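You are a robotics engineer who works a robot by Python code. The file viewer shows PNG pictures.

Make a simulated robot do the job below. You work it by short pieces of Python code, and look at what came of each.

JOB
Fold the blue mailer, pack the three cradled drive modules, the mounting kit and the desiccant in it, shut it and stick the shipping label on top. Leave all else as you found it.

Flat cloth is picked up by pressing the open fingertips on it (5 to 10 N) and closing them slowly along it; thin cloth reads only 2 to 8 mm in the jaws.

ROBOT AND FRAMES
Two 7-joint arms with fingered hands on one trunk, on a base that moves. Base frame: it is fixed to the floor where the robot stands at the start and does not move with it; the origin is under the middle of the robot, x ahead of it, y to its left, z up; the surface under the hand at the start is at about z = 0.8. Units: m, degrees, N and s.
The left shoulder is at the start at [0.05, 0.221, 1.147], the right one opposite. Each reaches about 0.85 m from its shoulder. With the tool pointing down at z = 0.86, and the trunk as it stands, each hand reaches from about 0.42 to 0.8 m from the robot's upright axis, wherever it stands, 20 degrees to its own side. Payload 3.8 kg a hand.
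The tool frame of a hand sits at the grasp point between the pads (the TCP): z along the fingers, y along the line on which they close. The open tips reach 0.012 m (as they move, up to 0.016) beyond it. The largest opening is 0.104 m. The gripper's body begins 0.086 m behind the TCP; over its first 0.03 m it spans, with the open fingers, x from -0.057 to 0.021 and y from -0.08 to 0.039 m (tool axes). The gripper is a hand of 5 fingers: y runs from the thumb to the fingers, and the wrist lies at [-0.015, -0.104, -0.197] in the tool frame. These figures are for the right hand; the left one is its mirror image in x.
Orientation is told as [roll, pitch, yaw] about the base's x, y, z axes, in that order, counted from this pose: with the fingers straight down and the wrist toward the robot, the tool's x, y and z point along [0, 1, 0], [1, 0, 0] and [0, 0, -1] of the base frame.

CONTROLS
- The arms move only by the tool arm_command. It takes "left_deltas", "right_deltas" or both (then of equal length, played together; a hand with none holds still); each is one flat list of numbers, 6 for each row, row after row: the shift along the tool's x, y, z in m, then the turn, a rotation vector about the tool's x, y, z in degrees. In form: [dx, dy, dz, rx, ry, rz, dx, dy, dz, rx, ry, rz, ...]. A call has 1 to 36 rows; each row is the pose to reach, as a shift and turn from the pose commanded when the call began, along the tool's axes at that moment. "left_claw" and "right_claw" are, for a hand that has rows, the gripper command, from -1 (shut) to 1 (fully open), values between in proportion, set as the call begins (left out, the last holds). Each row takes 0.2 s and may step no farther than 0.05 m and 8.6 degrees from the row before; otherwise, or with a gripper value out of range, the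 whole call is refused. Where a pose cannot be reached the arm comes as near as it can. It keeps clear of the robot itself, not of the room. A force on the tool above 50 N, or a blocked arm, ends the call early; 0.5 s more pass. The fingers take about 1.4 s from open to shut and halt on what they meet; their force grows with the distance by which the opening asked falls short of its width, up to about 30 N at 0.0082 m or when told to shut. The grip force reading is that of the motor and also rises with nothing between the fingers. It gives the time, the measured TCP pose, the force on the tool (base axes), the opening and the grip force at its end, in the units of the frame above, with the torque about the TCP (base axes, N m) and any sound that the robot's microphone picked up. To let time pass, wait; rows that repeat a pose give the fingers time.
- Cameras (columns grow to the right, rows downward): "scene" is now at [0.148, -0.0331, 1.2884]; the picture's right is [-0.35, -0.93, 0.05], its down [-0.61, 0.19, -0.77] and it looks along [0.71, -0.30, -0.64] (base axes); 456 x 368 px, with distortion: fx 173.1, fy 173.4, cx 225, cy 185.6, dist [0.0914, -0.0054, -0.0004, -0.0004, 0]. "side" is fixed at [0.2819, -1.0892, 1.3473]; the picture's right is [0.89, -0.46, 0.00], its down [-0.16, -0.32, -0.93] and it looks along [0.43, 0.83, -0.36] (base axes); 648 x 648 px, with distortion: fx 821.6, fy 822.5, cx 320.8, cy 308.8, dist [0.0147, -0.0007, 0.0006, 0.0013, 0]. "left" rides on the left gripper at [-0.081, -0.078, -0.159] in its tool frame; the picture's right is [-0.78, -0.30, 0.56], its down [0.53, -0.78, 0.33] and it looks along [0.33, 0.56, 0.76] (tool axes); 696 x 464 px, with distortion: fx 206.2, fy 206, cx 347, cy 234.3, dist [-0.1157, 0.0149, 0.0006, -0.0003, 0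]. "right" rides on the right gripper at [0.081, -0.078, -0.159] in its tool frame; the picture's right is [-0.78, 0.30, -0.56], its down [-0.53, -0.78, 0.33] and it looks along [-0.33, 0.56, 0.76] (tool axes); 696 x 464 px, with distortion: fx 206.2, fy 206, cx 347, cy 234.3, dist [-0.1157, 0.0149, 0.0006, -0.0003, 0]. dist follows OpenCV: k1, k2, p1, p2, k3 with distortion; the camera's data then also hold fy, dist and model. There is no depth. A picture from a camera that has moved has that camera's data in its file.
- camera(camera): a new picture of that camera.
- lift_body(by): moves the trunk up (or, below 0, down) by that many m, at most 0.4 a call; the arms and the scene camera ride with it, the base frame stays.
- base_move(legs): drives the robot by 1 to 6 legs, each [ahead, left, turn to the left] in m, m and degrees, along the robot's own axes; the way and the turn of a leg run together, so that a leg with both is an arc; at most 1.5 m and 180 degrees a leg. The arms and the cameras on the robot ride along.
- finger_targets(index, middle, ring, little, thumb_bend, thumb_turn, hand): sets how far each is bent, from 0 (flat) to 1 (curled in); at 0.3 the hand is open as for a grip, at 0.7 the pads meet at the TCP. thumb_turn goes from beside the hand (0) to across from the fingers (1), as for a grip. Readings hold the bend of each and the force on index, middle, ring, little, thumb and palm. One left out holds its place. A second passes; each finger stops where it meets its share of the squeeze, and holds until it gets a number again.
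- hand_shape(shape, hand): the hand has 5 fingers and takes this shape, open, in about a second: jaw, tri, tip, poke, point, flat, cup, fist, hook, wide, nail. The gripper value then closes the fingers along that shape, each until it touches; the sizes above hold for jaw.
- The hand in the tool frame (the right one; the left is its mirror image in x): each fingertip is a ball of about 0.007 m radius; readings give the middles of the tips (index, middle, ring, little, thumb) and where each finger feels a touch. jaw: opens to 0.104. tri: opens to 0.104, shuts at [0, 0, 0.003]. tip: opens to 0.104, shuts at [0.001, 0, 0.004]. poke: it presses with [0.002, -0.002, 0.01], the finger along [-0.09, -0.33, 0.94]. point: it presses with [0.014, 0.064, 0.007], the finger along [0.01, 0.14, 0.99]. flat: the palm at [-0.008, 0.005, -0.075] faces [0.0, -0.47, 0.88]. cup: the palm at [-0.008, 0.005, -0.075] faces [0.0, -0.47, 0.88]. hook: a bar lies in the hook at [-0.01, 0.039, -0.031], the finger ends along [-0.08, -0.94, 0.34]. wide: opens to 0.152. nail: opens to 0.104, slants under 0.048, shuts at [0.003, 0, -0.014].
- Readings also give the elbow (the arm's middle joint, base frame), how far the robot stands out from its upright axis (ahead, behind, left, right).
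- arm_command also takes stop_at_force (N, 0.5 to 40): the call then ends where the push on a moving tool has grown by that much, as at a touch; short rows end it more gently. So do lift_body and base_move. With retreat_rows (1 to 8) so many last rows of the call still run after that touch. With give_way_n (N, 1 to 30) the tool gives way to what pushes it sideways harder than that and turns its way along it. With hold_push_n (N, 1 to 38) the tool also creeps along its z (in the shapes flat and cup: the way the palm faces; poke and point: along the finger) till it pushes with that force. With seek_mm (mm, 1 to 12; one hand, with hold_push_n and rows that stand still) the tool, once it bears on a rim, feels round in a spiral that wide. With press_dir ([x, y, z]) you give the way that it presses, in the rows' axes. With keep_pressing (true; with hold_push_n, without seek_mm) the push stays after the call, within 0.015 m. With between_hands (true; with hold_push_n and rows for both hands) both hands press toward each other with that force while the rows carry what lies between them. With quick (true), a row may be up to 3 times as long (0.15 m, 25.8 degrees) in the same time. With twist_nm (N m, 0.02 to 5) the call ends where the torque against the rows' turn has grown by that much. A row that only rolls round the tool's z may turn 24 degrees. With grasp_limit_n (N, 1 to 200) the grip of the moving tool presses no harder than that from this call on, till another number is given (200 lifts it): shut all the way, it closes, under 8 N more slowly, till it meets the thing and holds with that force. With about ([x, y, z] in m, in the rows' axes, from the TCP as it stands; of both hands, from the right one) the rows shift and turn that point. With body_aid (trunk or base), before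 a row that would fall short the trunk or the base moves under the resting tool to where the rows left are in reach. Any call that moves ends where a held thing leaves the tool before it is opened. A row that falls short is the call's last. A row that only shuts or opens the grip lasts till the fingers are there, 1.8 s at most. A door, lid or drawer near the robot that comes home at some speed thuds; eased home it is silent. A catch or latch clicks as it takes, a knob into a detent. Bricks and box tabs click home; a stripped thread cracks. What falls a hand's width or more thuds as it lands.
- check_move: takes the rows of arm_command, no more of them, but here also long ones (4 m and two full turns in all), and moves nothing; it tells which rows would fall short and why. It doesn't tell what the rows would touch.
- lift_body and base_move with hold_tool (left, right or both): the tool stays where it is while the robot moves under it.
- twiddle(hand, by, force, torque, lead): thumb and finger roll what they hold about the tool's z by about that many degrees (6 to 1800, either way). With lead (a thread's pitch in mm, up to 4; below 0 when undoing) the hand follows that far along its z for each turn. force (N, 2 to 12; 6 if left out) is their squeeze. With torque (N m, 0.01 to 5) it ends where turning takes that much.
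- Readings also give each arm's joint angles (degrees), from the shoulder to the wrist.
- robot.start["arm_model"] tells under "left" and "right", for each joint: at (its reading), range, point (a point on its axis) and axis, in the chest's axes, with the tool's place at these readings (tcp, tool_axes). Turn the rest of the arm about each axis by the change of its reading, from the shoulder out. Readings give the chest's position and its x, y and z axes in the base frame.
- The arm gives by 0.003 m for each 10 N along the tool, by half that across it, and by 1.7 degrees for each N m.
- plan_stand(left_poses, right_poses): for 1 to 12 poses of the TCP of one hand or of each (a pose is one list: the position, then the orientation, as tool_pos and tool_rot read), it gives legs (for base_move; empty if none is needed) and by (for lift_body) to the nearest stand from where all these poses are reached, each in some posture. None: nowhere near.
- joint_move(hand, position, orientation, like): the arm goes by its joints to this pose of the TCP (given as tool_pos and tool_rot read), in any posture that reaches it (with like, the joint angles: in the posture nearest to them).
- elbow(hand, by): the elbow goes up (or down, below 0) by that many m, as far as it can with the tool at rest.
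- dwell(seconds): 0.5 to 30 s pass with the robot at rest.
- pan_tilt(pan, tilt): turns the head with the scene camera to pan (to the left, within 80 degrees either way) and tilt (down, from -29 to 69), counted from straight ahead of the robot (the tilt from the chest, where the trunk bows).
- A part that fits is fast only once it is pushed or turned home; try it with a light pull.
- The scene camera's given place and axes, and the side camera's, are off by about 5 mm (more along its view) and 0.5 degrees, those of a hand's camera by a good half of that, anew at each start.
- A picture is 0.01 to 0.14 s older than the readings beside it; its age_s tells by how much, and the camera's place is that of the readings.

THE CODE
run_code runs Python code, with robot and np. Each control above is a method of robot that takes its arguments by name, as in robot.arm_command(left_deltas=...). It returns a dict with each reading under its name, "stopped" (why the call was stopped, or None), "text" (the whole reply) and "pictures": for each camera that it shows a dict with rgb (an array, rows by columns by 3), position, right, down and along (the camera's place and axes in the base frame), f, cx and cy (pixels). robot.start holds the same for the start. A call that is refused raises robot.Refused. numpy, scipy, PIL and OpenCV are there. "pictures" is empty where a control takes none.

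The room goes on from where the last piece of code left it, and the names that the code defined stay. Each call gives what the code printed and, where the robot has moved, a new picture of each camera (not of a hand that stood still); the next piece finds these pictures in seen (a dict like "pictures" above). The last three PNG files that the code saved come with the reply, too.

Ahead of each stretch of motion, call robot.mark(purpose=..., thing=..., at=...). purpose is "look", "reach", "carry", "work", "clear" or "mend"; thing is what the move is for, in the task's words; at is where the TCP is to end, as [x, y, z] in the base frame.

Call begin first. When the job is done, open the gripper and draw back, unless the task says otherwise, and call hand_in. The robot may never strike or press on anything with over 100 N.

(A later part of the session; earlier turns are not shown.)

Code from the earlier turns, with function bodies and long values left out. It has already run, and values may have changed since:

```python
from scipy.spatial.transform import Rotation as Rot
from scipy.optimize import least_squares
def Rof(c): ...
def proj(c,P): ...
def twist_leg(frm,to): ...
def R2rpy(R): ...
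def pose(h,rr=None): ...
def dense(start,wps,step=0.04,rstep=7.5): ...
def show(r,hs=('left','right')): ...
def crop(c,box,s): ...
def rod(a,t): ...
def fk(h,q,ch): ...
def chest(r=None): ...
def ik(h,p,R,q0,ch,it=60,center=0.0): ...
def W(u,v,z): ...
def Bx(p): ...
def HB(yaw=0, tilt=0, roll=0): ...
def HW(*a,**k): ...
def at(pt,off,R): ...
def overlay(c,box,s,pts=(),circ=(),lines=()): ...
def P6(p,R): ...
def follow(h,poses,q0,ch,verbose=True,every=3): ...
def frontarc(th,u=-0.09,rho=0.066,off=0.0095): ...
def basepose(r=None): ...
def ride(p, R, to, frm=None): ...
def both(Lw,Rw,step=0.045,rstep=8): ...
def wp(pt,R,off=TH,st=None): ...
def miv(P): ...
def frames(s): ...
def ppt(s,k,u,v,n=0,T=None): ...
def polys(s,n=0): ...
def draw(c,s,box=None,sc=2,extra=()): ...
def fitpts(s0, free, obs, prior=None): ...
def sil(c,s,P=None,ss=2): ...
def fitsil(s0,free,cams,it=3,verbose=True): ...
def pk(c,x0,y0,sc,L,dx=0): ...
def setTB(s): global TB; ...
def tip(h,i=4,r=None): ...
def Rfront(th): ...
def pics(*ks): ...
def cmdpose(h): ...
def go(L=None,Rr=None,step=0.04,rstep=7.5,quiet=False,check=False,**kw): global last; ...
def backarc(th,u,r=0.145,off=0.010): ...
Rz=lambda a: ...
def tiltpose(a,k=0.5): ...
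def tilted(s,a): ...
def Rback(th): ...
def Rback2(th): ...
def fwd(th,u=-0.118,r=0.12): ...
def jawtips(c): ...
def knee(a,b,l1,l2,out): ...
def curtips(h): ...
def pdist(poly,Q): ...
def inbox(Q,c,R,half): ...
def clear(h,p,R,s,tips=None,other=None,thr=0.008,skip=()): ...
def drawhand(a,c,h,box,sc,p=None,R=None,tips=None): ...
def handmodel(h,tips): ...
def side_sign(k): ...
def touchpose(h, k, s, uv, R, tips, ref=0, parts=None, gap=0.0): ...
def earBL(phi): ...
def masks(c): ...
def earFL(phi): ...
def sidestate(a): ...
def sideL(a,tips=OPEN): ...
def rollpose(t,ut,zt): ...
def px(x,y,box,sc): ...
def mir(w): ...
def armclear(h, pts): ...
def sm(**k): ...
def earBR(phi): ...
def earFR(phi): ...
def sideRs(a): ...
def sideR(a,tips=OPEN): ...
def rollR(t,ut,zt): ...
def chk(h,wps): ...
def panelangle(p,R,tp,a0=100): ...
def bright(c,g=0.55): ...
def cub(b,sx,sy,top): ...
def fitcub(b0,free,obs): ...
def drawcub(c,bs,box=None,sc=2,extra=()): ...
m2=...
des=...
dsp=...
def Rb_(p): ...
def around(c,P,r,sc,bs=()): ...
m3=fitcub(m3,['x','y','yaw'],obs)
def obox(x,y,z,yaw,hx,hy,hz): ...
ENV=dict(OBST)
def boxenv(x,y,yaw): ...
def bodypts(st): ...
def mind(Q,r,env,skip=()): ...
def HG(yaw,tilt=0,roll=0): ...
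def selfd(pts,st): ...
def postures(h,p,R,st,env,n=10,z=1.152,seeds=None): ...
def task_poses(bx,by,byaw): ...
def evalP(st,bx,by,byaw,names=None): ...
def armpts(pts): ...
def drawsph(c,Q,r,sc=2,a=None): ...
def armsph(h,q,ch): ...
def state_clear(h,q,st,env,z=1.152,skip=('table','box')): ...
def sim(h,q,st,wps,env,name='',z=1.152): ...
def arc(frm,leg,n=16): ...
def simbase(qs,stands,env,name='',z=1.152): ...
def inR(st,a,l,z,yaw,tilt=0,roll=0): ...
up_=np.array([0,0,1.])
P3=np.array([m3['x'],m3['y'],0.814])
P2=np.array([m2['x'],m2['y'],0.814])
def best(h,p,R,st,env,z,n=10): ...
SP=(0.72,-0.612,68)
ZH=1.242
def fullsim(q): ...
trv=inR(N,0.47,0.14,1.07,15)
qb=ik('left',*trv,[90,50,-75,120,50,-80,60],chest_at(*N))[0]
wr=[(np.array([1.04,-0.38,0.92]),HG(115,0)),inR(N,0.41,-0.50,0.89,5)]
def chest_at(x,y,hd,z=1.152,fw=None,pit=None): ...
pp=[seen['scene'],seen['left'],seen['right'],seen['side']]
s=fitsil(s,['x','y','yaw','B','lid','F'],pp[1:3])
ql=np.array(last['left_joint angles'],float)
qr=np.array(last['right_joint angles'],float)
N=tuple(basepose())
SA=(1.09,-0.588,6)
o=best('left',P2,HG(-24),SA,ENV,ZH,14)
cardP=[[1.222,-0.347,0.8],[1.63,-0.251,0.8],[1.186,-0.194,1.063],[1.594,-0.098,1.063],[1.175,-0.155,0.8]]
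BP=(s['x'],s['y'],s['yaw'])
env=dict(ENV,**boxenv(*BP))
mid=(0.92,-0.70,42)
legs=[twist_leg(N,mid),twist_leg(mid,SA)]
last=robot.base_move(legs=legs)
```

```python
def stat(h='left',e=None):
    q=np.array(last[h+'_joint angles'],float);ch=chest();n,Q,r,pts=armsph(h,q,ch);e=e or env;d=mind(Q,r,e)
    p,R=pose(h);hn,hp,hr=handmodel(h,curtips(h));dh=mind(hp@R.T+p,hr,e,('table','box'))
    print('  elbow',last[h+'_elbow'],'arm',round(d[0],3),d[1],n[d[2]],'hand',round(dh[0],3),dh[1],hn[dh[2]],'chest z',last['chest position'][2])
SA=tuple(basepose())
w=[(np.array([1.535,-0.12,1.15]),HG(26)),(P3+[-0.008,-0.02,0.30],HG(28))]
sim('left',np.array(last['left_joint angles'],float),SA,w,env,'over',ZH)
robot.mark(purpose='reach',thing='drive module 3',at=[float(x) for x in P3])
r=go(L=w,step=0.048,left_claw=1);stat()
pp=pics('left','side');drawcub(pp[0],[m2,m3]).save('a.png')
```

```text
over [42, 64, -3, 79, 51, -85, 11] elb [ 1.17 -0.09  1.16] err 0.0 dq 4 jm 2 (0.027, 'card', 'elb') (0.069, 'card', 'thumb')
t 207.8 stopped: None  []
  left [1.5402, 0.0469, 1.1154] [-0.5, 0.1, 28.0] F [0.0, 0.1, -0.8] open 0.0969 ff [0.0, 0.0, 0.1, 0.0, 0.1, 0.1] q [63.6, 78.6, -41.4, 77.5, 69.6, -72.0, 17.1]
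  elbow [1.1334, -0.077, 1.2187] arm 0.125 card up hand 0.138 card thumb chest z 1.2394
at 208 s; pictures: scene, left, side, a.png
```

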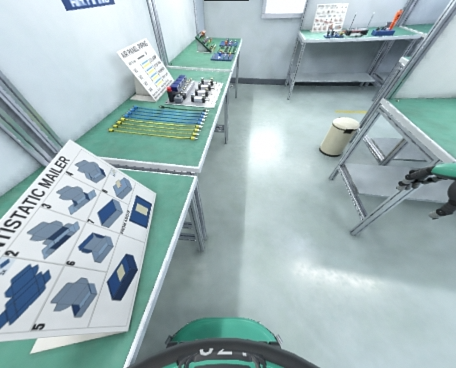

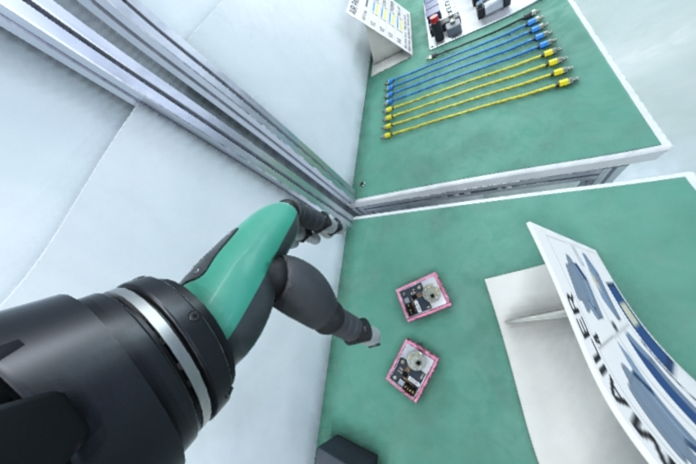

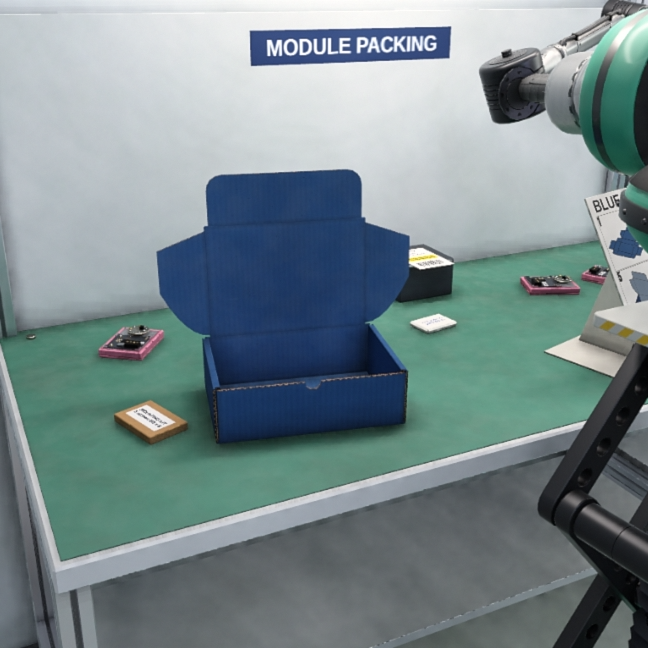

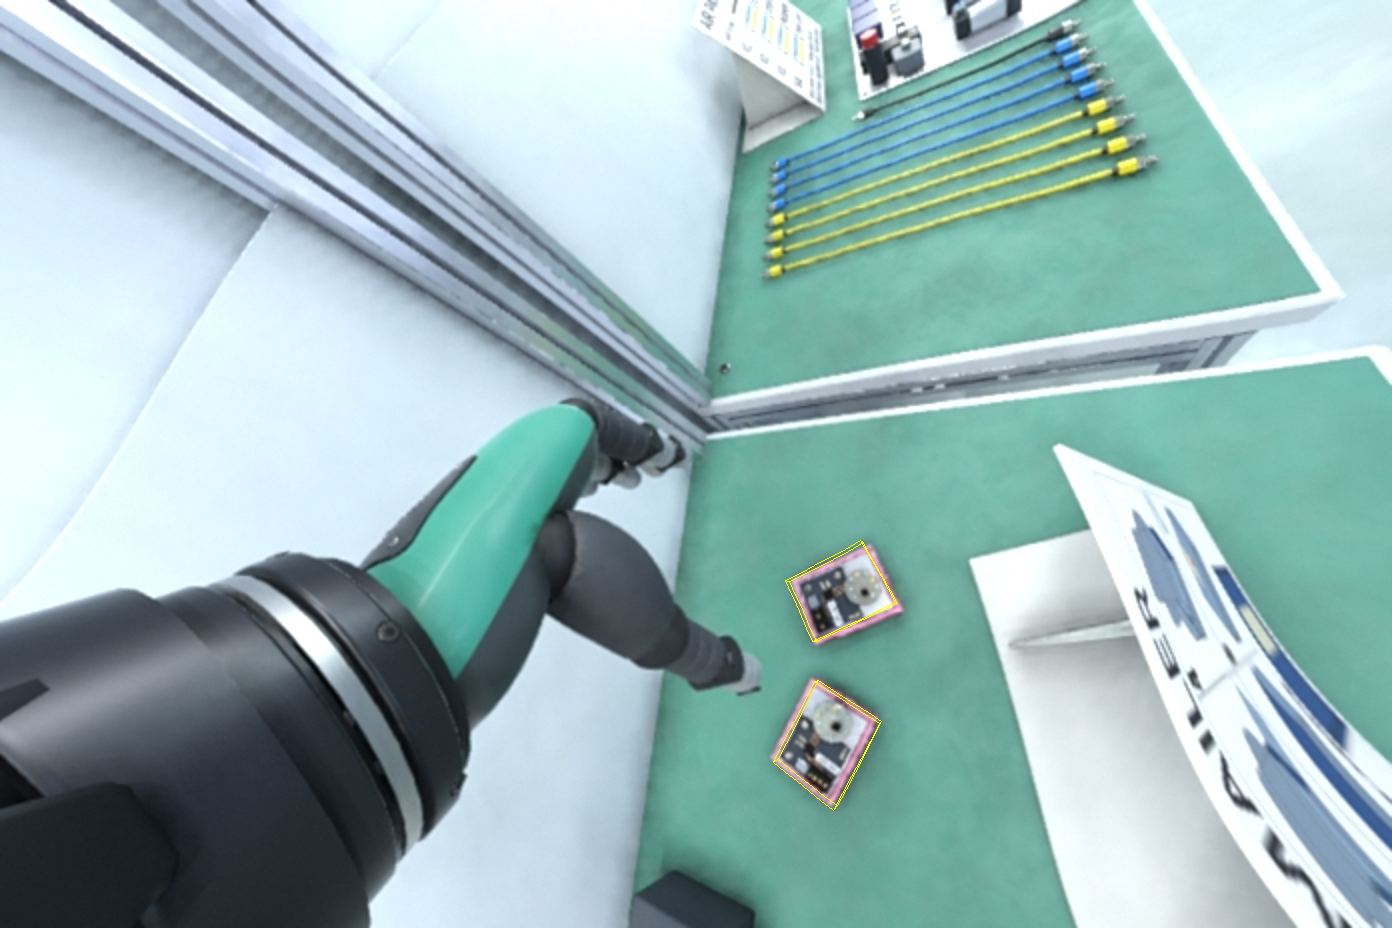

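```python
from scipy.spatial import ConvexHull
from scipy.ndimage import map_coordinates
def fitedge(c,b0,free=('x','y','yaw'),feat=None,it=4,half=3.0,excl=None):
    # fit a cuboid's outline to the colour edge (green mat or blue floor outside)
    im=c['rgb'].astype(float)
    F=feat(im) if feat else (im[...,0]-im[...,1])
    b=dict(b0);K=[(a,b_,t) for a in (-1,1) for b_ in (-1,1) for t in (0,1)]
    for _ in range(it):
        P=np.array([cub(b,*k) for k in K]);uv=proj(c,P);hv=ConvexHull(uv).vertices;cen=uv.mean(0);obs=[]
        for i,j in zip(hv,np.roll(hv,-1)):
            ln=np.linalg.norm(uv[i]-uv[j])
            if ln<8: continue
            for t in np.linspace(0.15,0.85,max(3,int(ln/3))):
                p,q=proj(c,[P[i]+(P[j]-P[i])*t,P[i]+(P[j]-P[i])*(t+0.01)]);d=(q-p)/np.linalg.norm(q-p);nrm=np.array([d[1],-d[0]])
                if nrm@(p-cen)<0: nrm=-nrm
                ts=np.arange(-half-1,half+1.01,0.25);v=map_coordinates(F,[p[1]+ts*nrm[1],p[0]+ts*nrm[0]],order=1,mode='nearest')
                g=-(v[4:]-v[:-4]);k=g.argmax()
                if g[k]<8 or k in (0,len(g)-1): continue
                lo,hi=max(0,k-4),min(len(g),k+5);wgt=np.clip(g[lo:hi]-0.5*g[k],0,None);o=(ts[2:-2][lo:hi]*wgt).sum()/wgt.sum()
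                e=p+o*nrm
                if excl and excl(e): continue
                obs.append((i,j,t,nrm,e))
        sc_=np.array([1. if k=='yaw' else 0.001 for k in free])
        def mk(x): bb=dict(b);bb.update({k:b[k]+a*c_ for k,a,c_ in zip(free,x,sc_)});return bb
        def f(x):
            bb=mk(x);P=np.array([cub(bb,*k) for k in K]);uv=proj(c,[P[i]+(P[j]-P[i])*t for i,j,t,_,_ in obs])
            return np.r_[[(u-o[4])@o[3] for u,o in zip(uv,obs)],x*0.02]
        o=least_squares(f,np.zeros(len(free)),loss='soft_l1',f_scale=0.4);b=mk(o.x)
    print({k:round(float(v),4) for k,v in b.items()},'n',len(obs),'rms',np.sqrt(np.mean(o.fun[:len(obs)]**2)).round(2));return b
c=pp[0]
m3=fitedge(c,dict(m3,y=m3['y']-0.003,H=0.0135),('x','y','yaw','L','W'));m2=fitedge(c,m2,('x','y','yaw','L','W'))
drawcub(c,[m2,m3],(370,255,470,415),7).save('a.png')
```

```text
{'x': 1.5432, 'y': 0.0605, 'yaw': -65.6826, 'L': 0.0995, 'W': 0.0755, 'H': 0.0135} n 52 rms 0.14
{'x': 1.3951, 'y': 0.0789, 'yaw': -24.6813, 'L': 0.0988, 'W': 0.0752, 'H': 0.0135} n 56 rms 0.11
at 208 s; pictures: a.png
```

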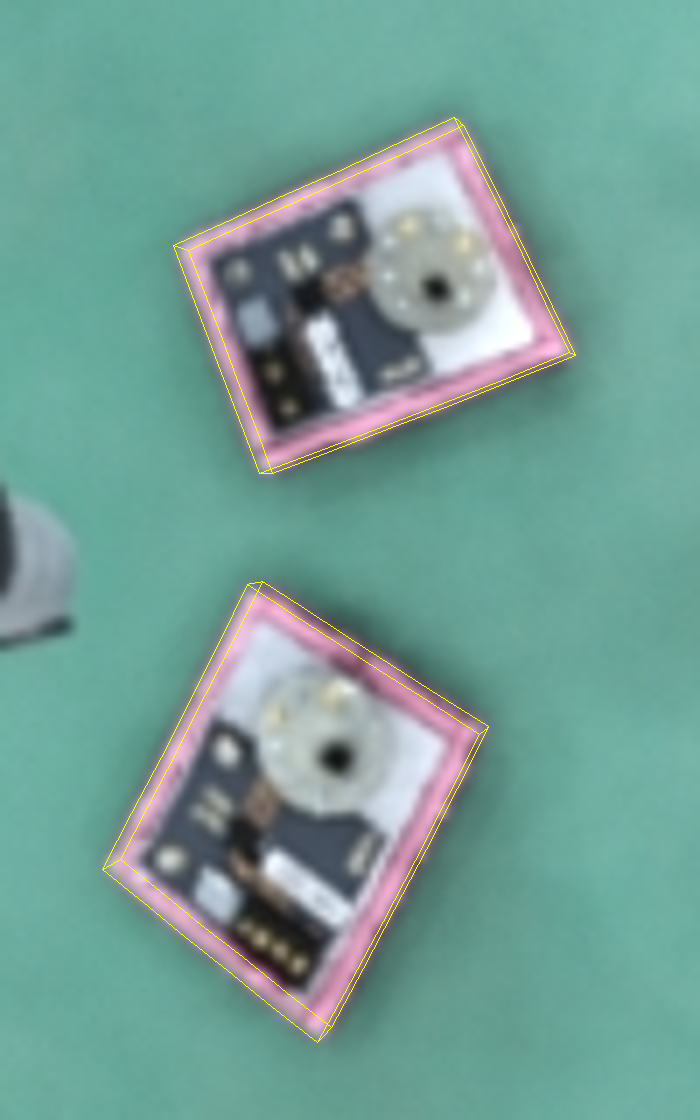

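```python
def grasp_pose(m,yaw,z,off=0.003):
    R=HG(yaw);return np.array([m['x'],m['y'],z])-R[:,0]*off,R
print(HG(0)[:,0])
g3=grasp_pose(m3,m3['yaw']+90,0.8145)
w=[(g3[0]+up_*0.19,g3[1]),(g3[0]+up_*0.085,g3[1])]
q=sim('left',np.array(last['left_joint angles'],float),SA,w+[g3],env,'down',ZH)
robot.mark(purpose='reach',thing='drive module 3',at=[float(x) for x in g3[0]])
r=go(L=w,step=0.04,left_claw=0.8);stat()
pp=pics('left','side');c=pp[0]
m3=fitedge(c,m3,('x','y','yaw','L','W'));m2=fitedge(c,m2,('x','y','yaw','L','W'))
drawcub(c,[m2,m3]).save('a.png')
```

```text
[-0.  1.  0.]
down [40, 65, -53, 57, 74, -32, 9] elb [ 1.17 -0.1   1.14] err 0.0 dq 3 jm 46 (0.051, 'card', 'elb') (0.033, 'prop11', 'cam')
t 210.4 stopped: None  []
  left [1.5432, 0.0579, 0.8976] [0.5, 0.0, 24.5] F [-0.5, 0.1, 0.5] open 0.0952 ff [0.0, 0.0, 0.0, 0.1, 0.0, 0.0] q [46.0, 74.0, -53.3, 68.0, 73.2, -40.9, 14.3]
  elbow [1.1422, -0.0831, 1.1707] arm 0.089 card elb hand 0.036 card cam chest z 1.2388
{'x': 1.5439, 'y': 0.0603, 'yaw': -65.379, 'L': 0.0977, 'W': 0.0738, 'H': 0.0135} n 80 rms 0.14
{'x': 1.3964, 'y': 0.0784, 'yaw': -24.6137, 'L': 0.0972, 'W': 0.0731, 'H': 0.0135} n 94 rms 0.38
at 210 s; pictures: scene, left, side, a.png
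```

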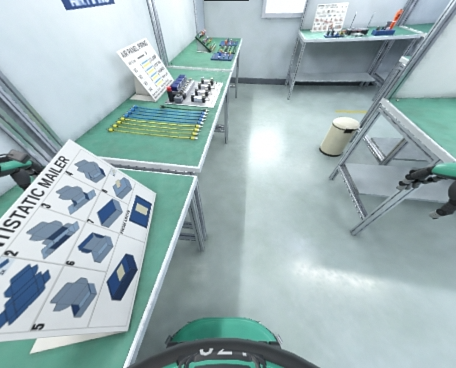

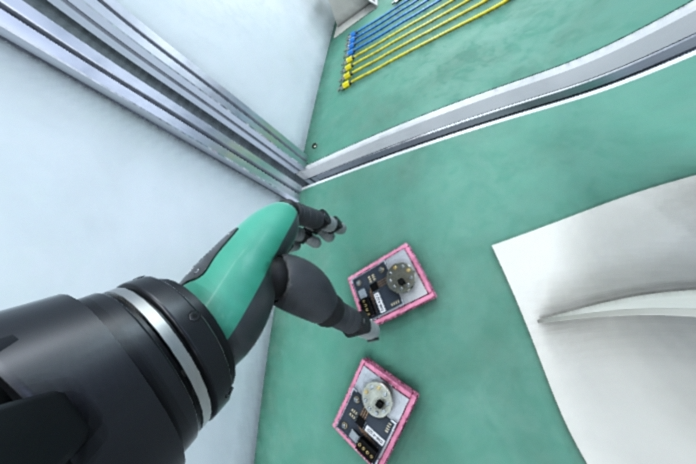

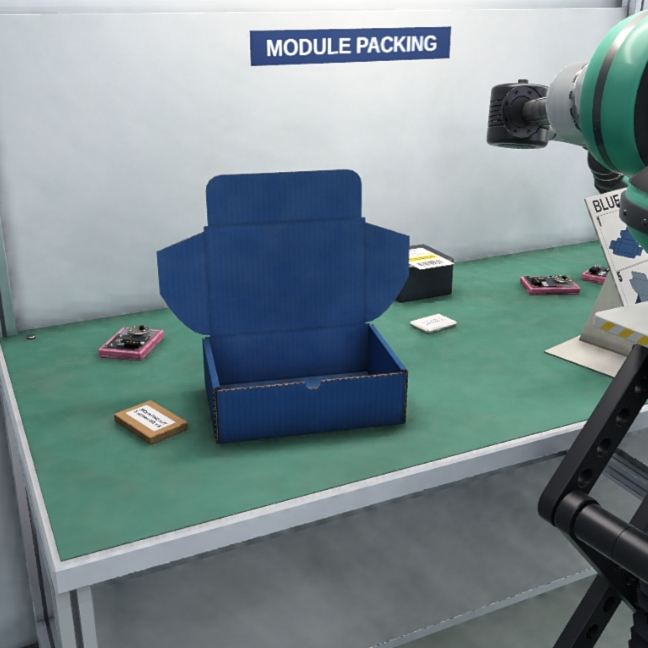

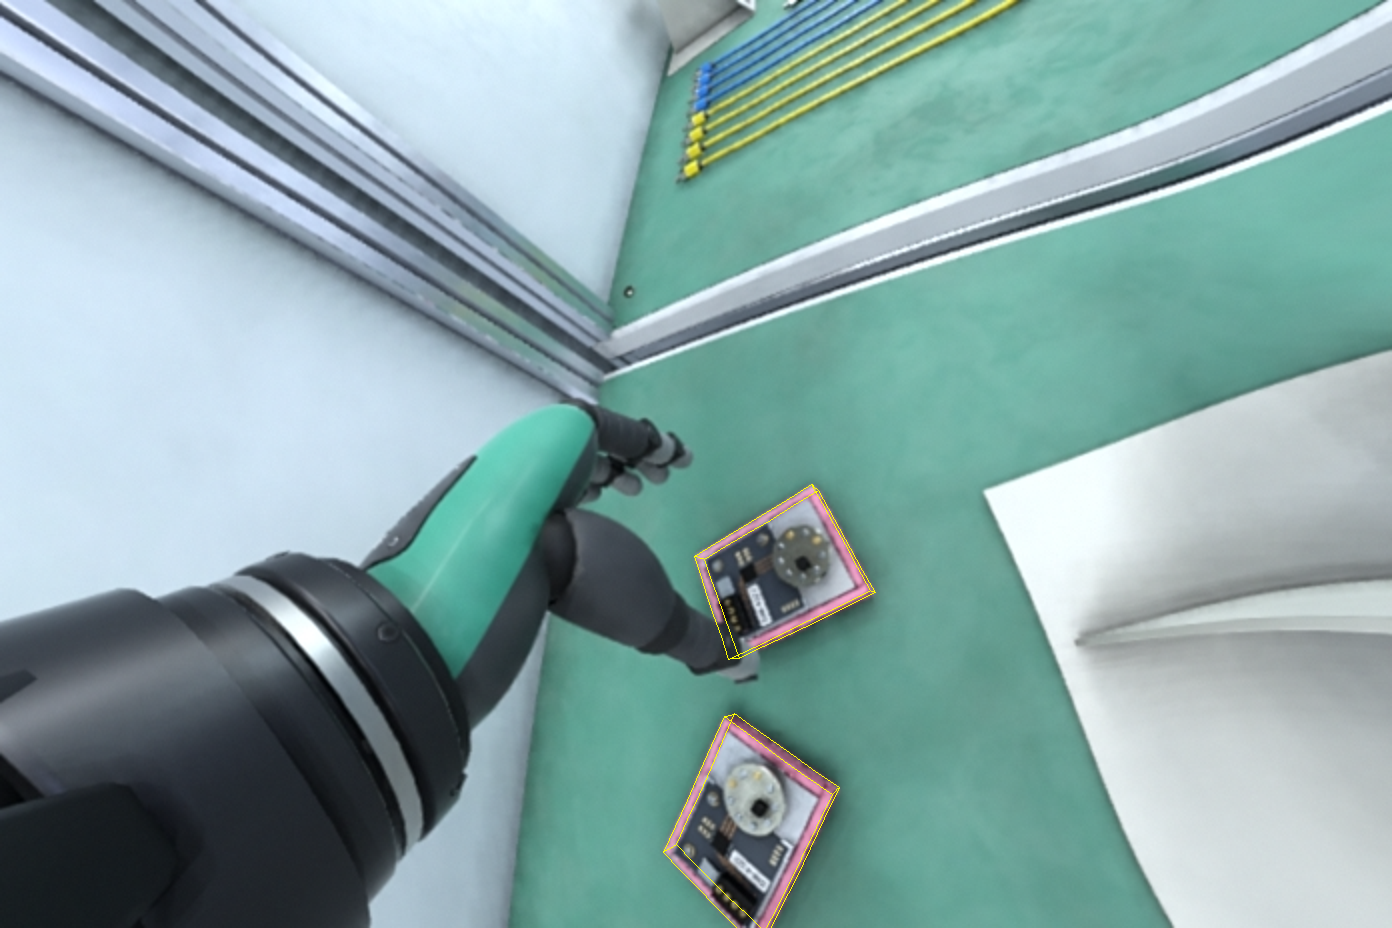

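```python
g3=grasp_pose(m3,m3['yaw']+90,0.8135)
r=go(L=[(g3[0]+up_*0.02,g3[1],0.033),(g3[0],g3[1],0.01)],quiet=True);show(r,['left']);stat()
robot.mark(purpose='reach',thing='drive module 3',at=[float(x) for x in g3[0]])
last=robot.arm_command(left_deltas=[0]*6,left_claw=-1,grasp_limit_n=14);show(last,['left']);print(last['left_grip_force'],last['left_fingertips'],last.get('left_touch'))
pp=pics('left');drawcub(pp[0],[m3],(230,150,500,400),4).save('a.png')
```

```text
t 211.8 stopped: None  []
  left [1.545, 0.0585, 0.8143] [0.0, 0.1, 24.3] F [0.2, -0.4, 0.7] open 0.0952 ff [0.0, 0.1, 0.1, 0.0, 0.1, 0.1] q [42.1, 64.2, -53.7, 54.8, 75.2, -32.5, 7.2]
  elbow [1.1711, -0.1018, 1.1296] arm 0.043 card elb hand 0.034 prop11 cam chest z 1.2388
t 213.3 stopped: None  []
  left [1.5452, 0.0584, 0.8147] [0.0, 0.1, 24.5] F [-0.2, 0.1, -0.1] open 0.0763 ff [0.0, 0.0, 0.1, 0.0, 0.3, 0.0] q [42.1, 64.2, -53.7, 54.9, 75.2, -32.5, 7.3]
0.2 [[-0.006, 0.0428, 0.0052], [0.0107, 0.0399, 0.0041], [0.0284, 0.0401, 0.0], [0.041, 0.0361, -0.0108], [-0.0012, -0.0477, 0.003]] None
at 213 s; pictures: scene, left, side, a.png
```

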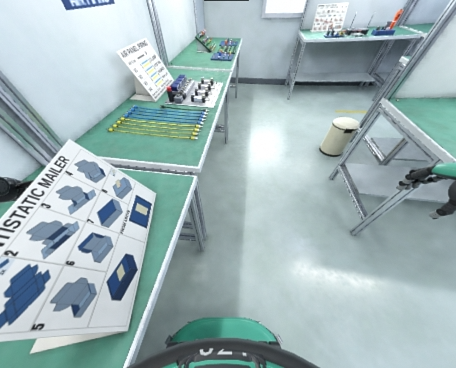

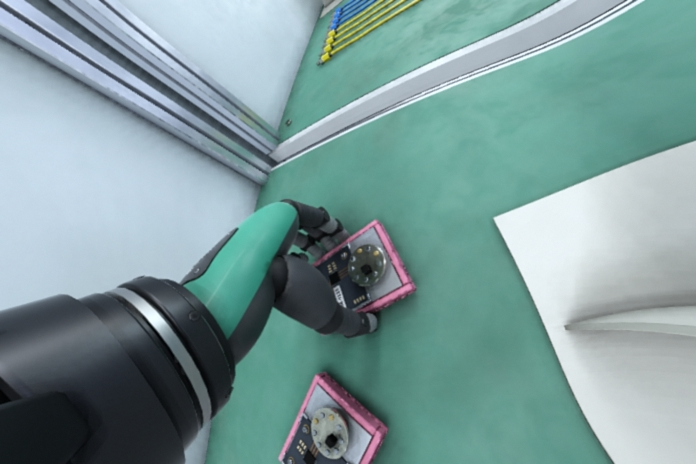

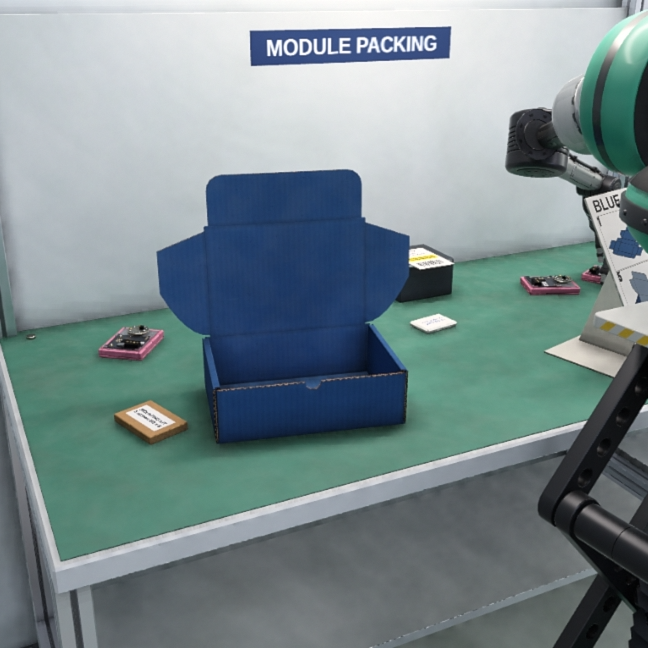

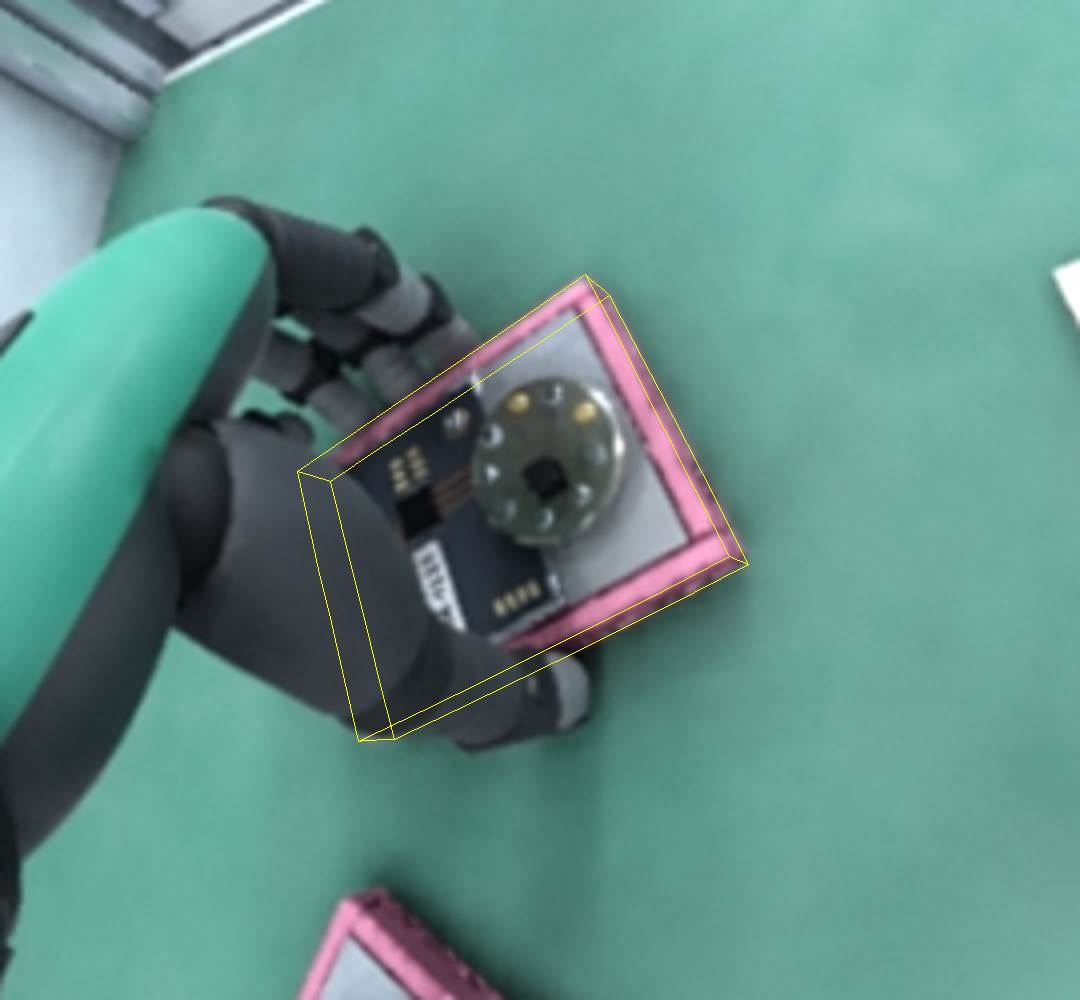

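```python
last=robot.dwell(seconds=1.0);show(last,['left']);print(last['left_grip_force'],last['left_fingertips'],last.get('left_touch'))
```

```text
t 214.3 stopped: None  []
  left [1.5451, 0.0582, 0.8144] [-0.1, 0.0, 24.4] F [-0.2, -0.2, -0.2] open 0.071 ff [6.0, 3.3, 1.3, 0.0, 11.1, 0.1] q [42.1, 64.2, -53.7, 54.8, 75.2, -32.5, 7.2]
14.0 [[-0.0057, 0.0393, 0.0038], [0.0107, 0.0391, 0.0041], [0.0281, 0.0389, -0.0002], [0.0414, 0.0427, -0.0137], [0.0009, -0.0452, 0.0026]] [[-0.0067, 0.0343, 0.0037], [0.0107, 0.0336, 0.0041], [0.0277, 0.0341, -0.0002], None, [-0.0001, -0.0394, 0.0026]]
at 214 s; pictures: scene, left, side
```

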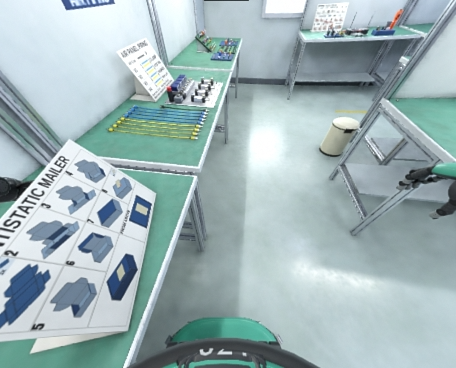

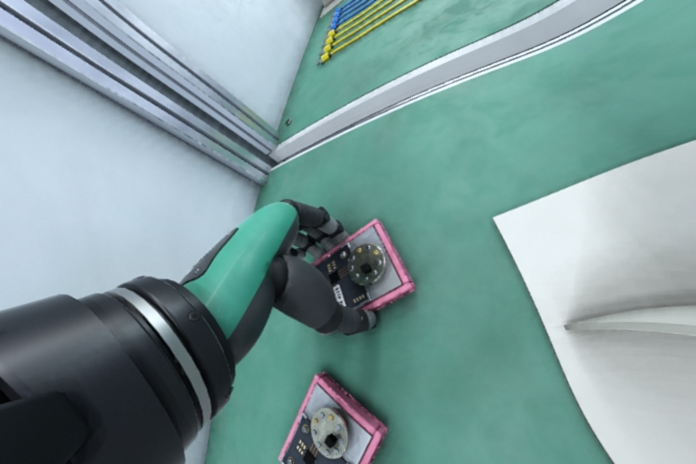

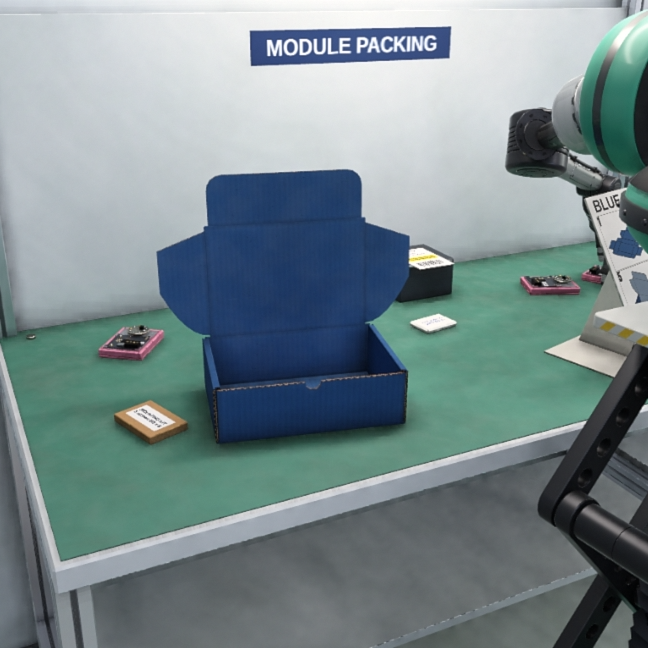

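```python
p,R=pose('left');c=pics('left')[0];m3=fitedge(c,dict(m3,L=0.0975,W=0.0735))
hold3=(R.T@(np.array([m3['x'],m3['y'],0.8])-p),m3['yaw']-R2rpy(R)[2]);print(hold3)
w=[(p+up_*0.012,R,0.012),(p+up_*0.04,R,0.03),(p+[-0.002,0.004,0.16],R),(p+[-0.008,-0.02,0.30],HG(20))]
robot.mark(purpose='carry',thing='drive module 3',at=[float(x) for x in W(-0.05,0.003,0.017)])
r=go(L=w,step=0.045);stat()
trv=inR(SA,0.46,0.13,1.16,-35)
w=[(np.array([1.53,-0.1,1.16]),HG(8)),trv]
q=sim('left',np.array(last['left_joint angles'],float),SA,w,env,'back',ZH)
r=go(L=w,step=0.045);stat()
ql=np.array(last['left_joint angles'],float);qr=np.array(last['right_joint angles'],float)
for mid in [(0.93,-0.645,42),(0.93,-0.66,40),(0.95,-0.66,30)]: simbase({'left':ql,'right':qr},[SA,mid,SP],env,'A->P',ZH)
```

```text
{'x': 1.5441, 'y': 0.06, 'yaw': -64.4826, 'L': 0.0975, 'W': 0.0735, 'H': 0.0135} n 73 rms 0.19
(array([ 0.0021, -0.0001,  0.0144]), np.float64(-88.88258544474633))
t 216.6 stopped: None  []
  left [1.5357, 0.038, 1.1131] [0.0, -0.2, 19.8] F [-0.2, -0.3, -1.6] open 0.0712 ff [7.3, 3.3, 1.9, 0.1, 12.6, 0.1] q [62.9, 80.9, -42.5, 78.7, 76.3, -69.4, 8.8]
  elbow [1.1273, -0.0733, 1.2235] arm 0.13 card up hand 0.138 card thumb chest z 1.2392
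back [74, 52, -47, 117, 76, -86, 23] elb [ 1.26 -0.13  1.19] err 0.0 dq 4 jm 26 (0.064, 'card', 'elb') (0.082, 'card', 'index')
t 219.3 stopped: None  []
  left [1.5311, -0.4091, 1.1617] [-0.2, 0.1, -28.5] F [-0.5, 0.6, -2.6] open 0.0709 ff [7.2, 2.9, 1.6, 0.0, 11.8, 0.0] q [74.5, 51.5, -46.8, 116.3, 76.4, -86.5, 22.5]
  elbow [1.2574, -0.134, 1.1917] arm 0.06 card elb hand 0.234 prop12 thumb chest z 1.2392
A->P body (0.037, 'table', [1.01, -0.6, 21.75]) {'left': [(0.028, 'tuck', 'elb'), (0.037, 'tuck', 'middle')], 'right': [(0.228, 'prop02', 'wr'), (0.118, 'card', 'index')]}
A->P body (0.042, 'table', [0.77, -0.61, 61.0]) {'left': [(0.04, 'tuck', 'elb'), (0.037, 'tuck', 'middle')], 'right': [(0.228, 'prop02', 'wr'), (0.118, 'card', 'index')]}
A->P body (0.035, 'table', [0.79, -0.61, 56.12]) {'left': [(0.039, 'tuck', 'elb'), (0.038, 'tuck', 'middle')], 'right': [(0.228, 'prop02', 'wr'), (0.118, 'card', 'index')]}
at 219 s; pictures: scene, left, side
```

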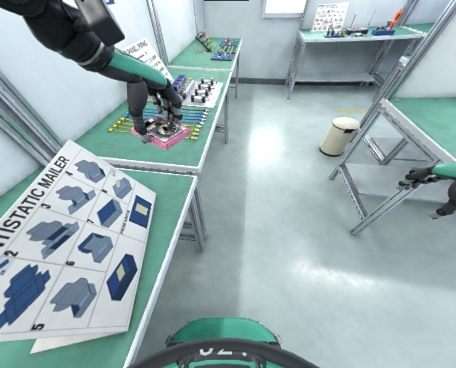

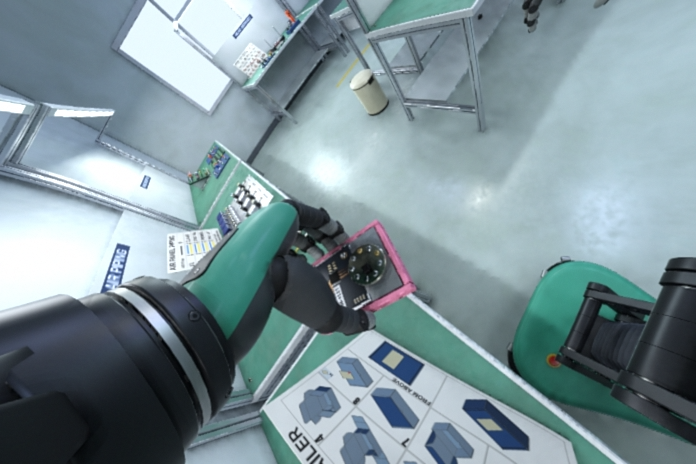

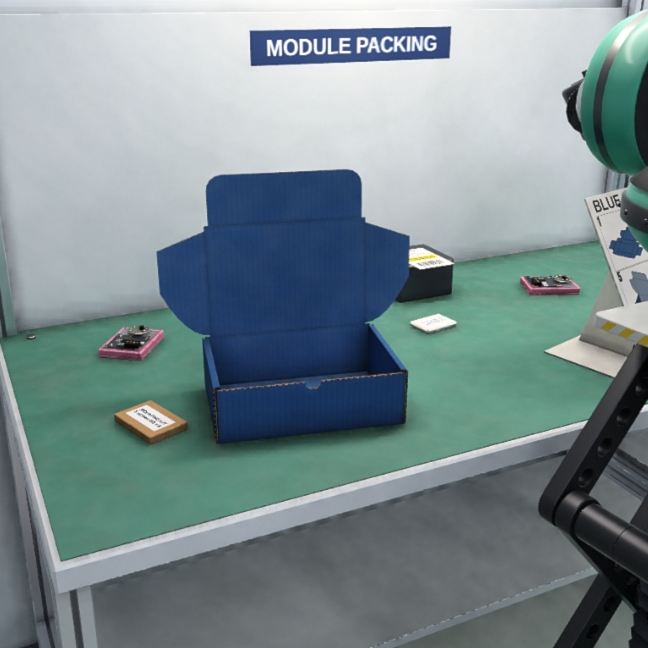

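```python
SP3=(0.79,-0.63,59);mid=(0.96,-0.65,30)
simbase({'left':ql,'right':qr},[SA,mid,SP3],env,'A->P',ZH)
pl3=(W(-0.05,0.0,0.018),HW(-90))
sim('left',ql,SP3,[(W(-0.03,-0.02,0.2),HW(-85)),(pl3[0]+up_*0.1,pl3[1]),pl3],env,'place',ZH)
robot.mark(purpose='carry',thing='drive module 3',at=[float(x) for x in pl3[0]])
last=robot.base_move(legs=[twist_leg(SA,mid),twist_leg(mid,SP3)]);show(last,['left']);print(basepose());stat()
```

```text
A->P body (0.049, 'table', [0.84, -0.63, 49.94]) {'left': [(0.035, 'tuck', 'elb'), (0.089, 'card', 'middle')], 'right': [(0.352, 'prop02', 'wr'), (0.196, 'table', 'index')]}
place [31, 80, -59, 97, 119, -47, -82] elb [ 0.4  -0.3   1.18] err 0.0 dq 7 jm 20 (0.026, 'lid', 'wr') (0.012, 'tuck', 'little')
t 223.0 stopped: None  []
  left [0.9126, -0.1683, 1.1601] [0.2, 0.3, 24.7] F [0.2, -0.2, -0.1] open 0.067 ff [8.1, 3.1, 1.2, 0.0, 12.3, 0.0] q [74.6, 51.4, -46.9, 116.3, 76.2, -86.6, 22.5]
[0.791, -0.6341, 59.2]
  elbow [0.528, -0.2194, 1.1906] arm 0.167 tuck elb hand 0.073 tuck little chest z 1.2399
at 223 s; pictures: scene, right, left, side
```

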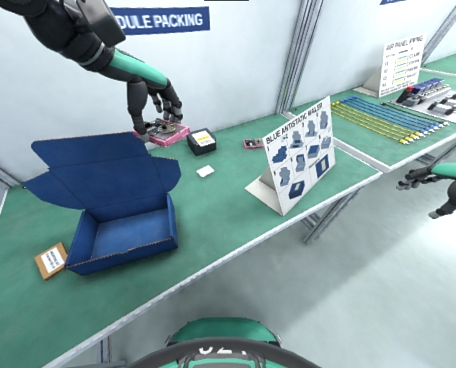

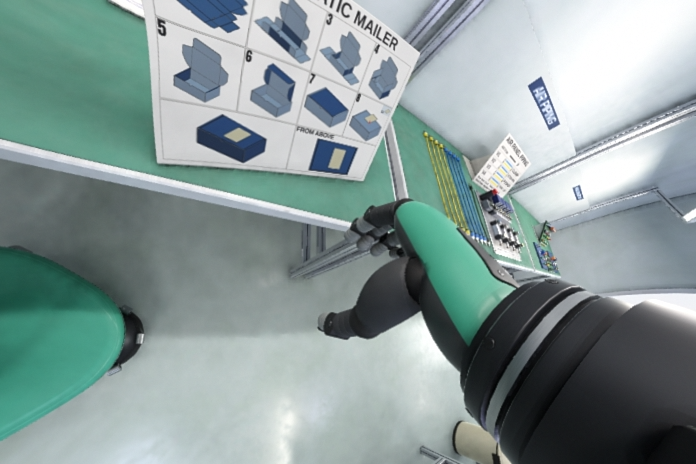

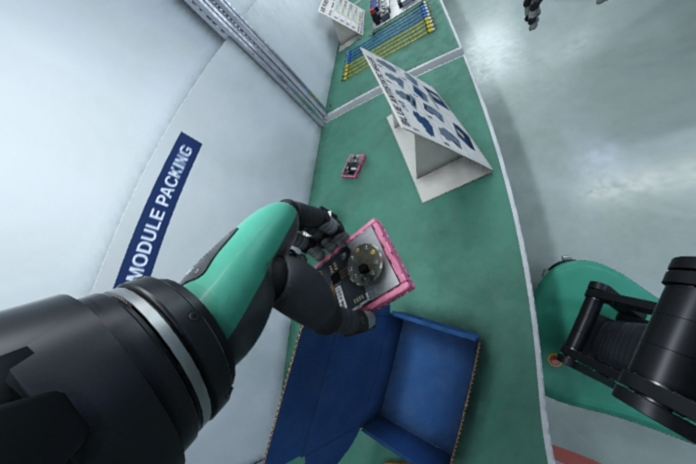

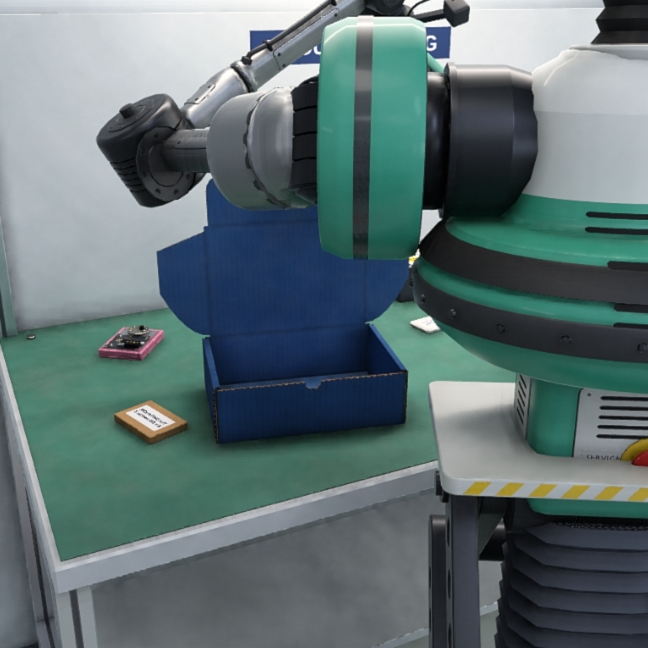

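```python
Rp=HW(-91)
w=[(W(0.07,-0.025,0.30),HW(-70)),(W(-0.03,-0.02,0.19),HW(-88)),(W(-0.045,-0.004,0.115),Rp)]
print([(Bx(p),c) for p,R in dense(pose('left'),w) if (c:=clear('left',p,R,s,thr=0.012))])
r=go(L=w,step=0.045);stat()
pp=pics('left','scene','side');c=pp[0]
s2=fitsil(s,['x','y','yaw','B','lid'],[c])
p,R=pose('left');mh=dict(m3,z0=(p+R@hold3[0])[2],x=(p+R@hold3[0])[0],y=(p+R@hold3[0])[1],yaw=R2rpy(R)[2]+hold3[1])
mh=fitedge(c,mh,feat=lambda im:im[...,0]*2-im[...,1]-im[...,2]);print(Bx([mh['x'],mh['y'],mh['z0']]),mh['yaw']-s['yaw'])
a=draw(c,s2,(200,100,560,440),3.5);a.save('a.png');drawcub(c,[mh],(280,190,440,350),6).save('b.png')
```

```text
[]
t 225.3 stopped: None  []
  left [0.6922, -0.1413, 0.9137] [-0.2, 0.2, -15.9] F [-0.3, 0.6, -0.7] open 0.067 ff [8.1, 3.3, 1.0, 0.1, 12.1, 0.0] q [35.3, 88.7, -52.0, 106.8, 120.4, -55.0, -73.7]
  elbow [0.3768, -0.3209, 1.2195] arm 0.033 lid wr hand 0.035 lid palm chest z 1.2394
{'x': 0.7349, 'y': -0.1432, 'yaw': -15.9, 'B': 86.0, 'lid': -1.8} 38.03
{'x': 0.6898, 'y': -0.1376, 'yaw': -102.8676, 'L': 0.0975, 'W': 0.0735, 'H': 0.0135, 'z0': 0.8993} n 70 rms 1.02
[-0.0487 -0.0007  0.0993] -88.1676057272152
at 225 s; pictures: scene, left, side, a.png, b.png
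```

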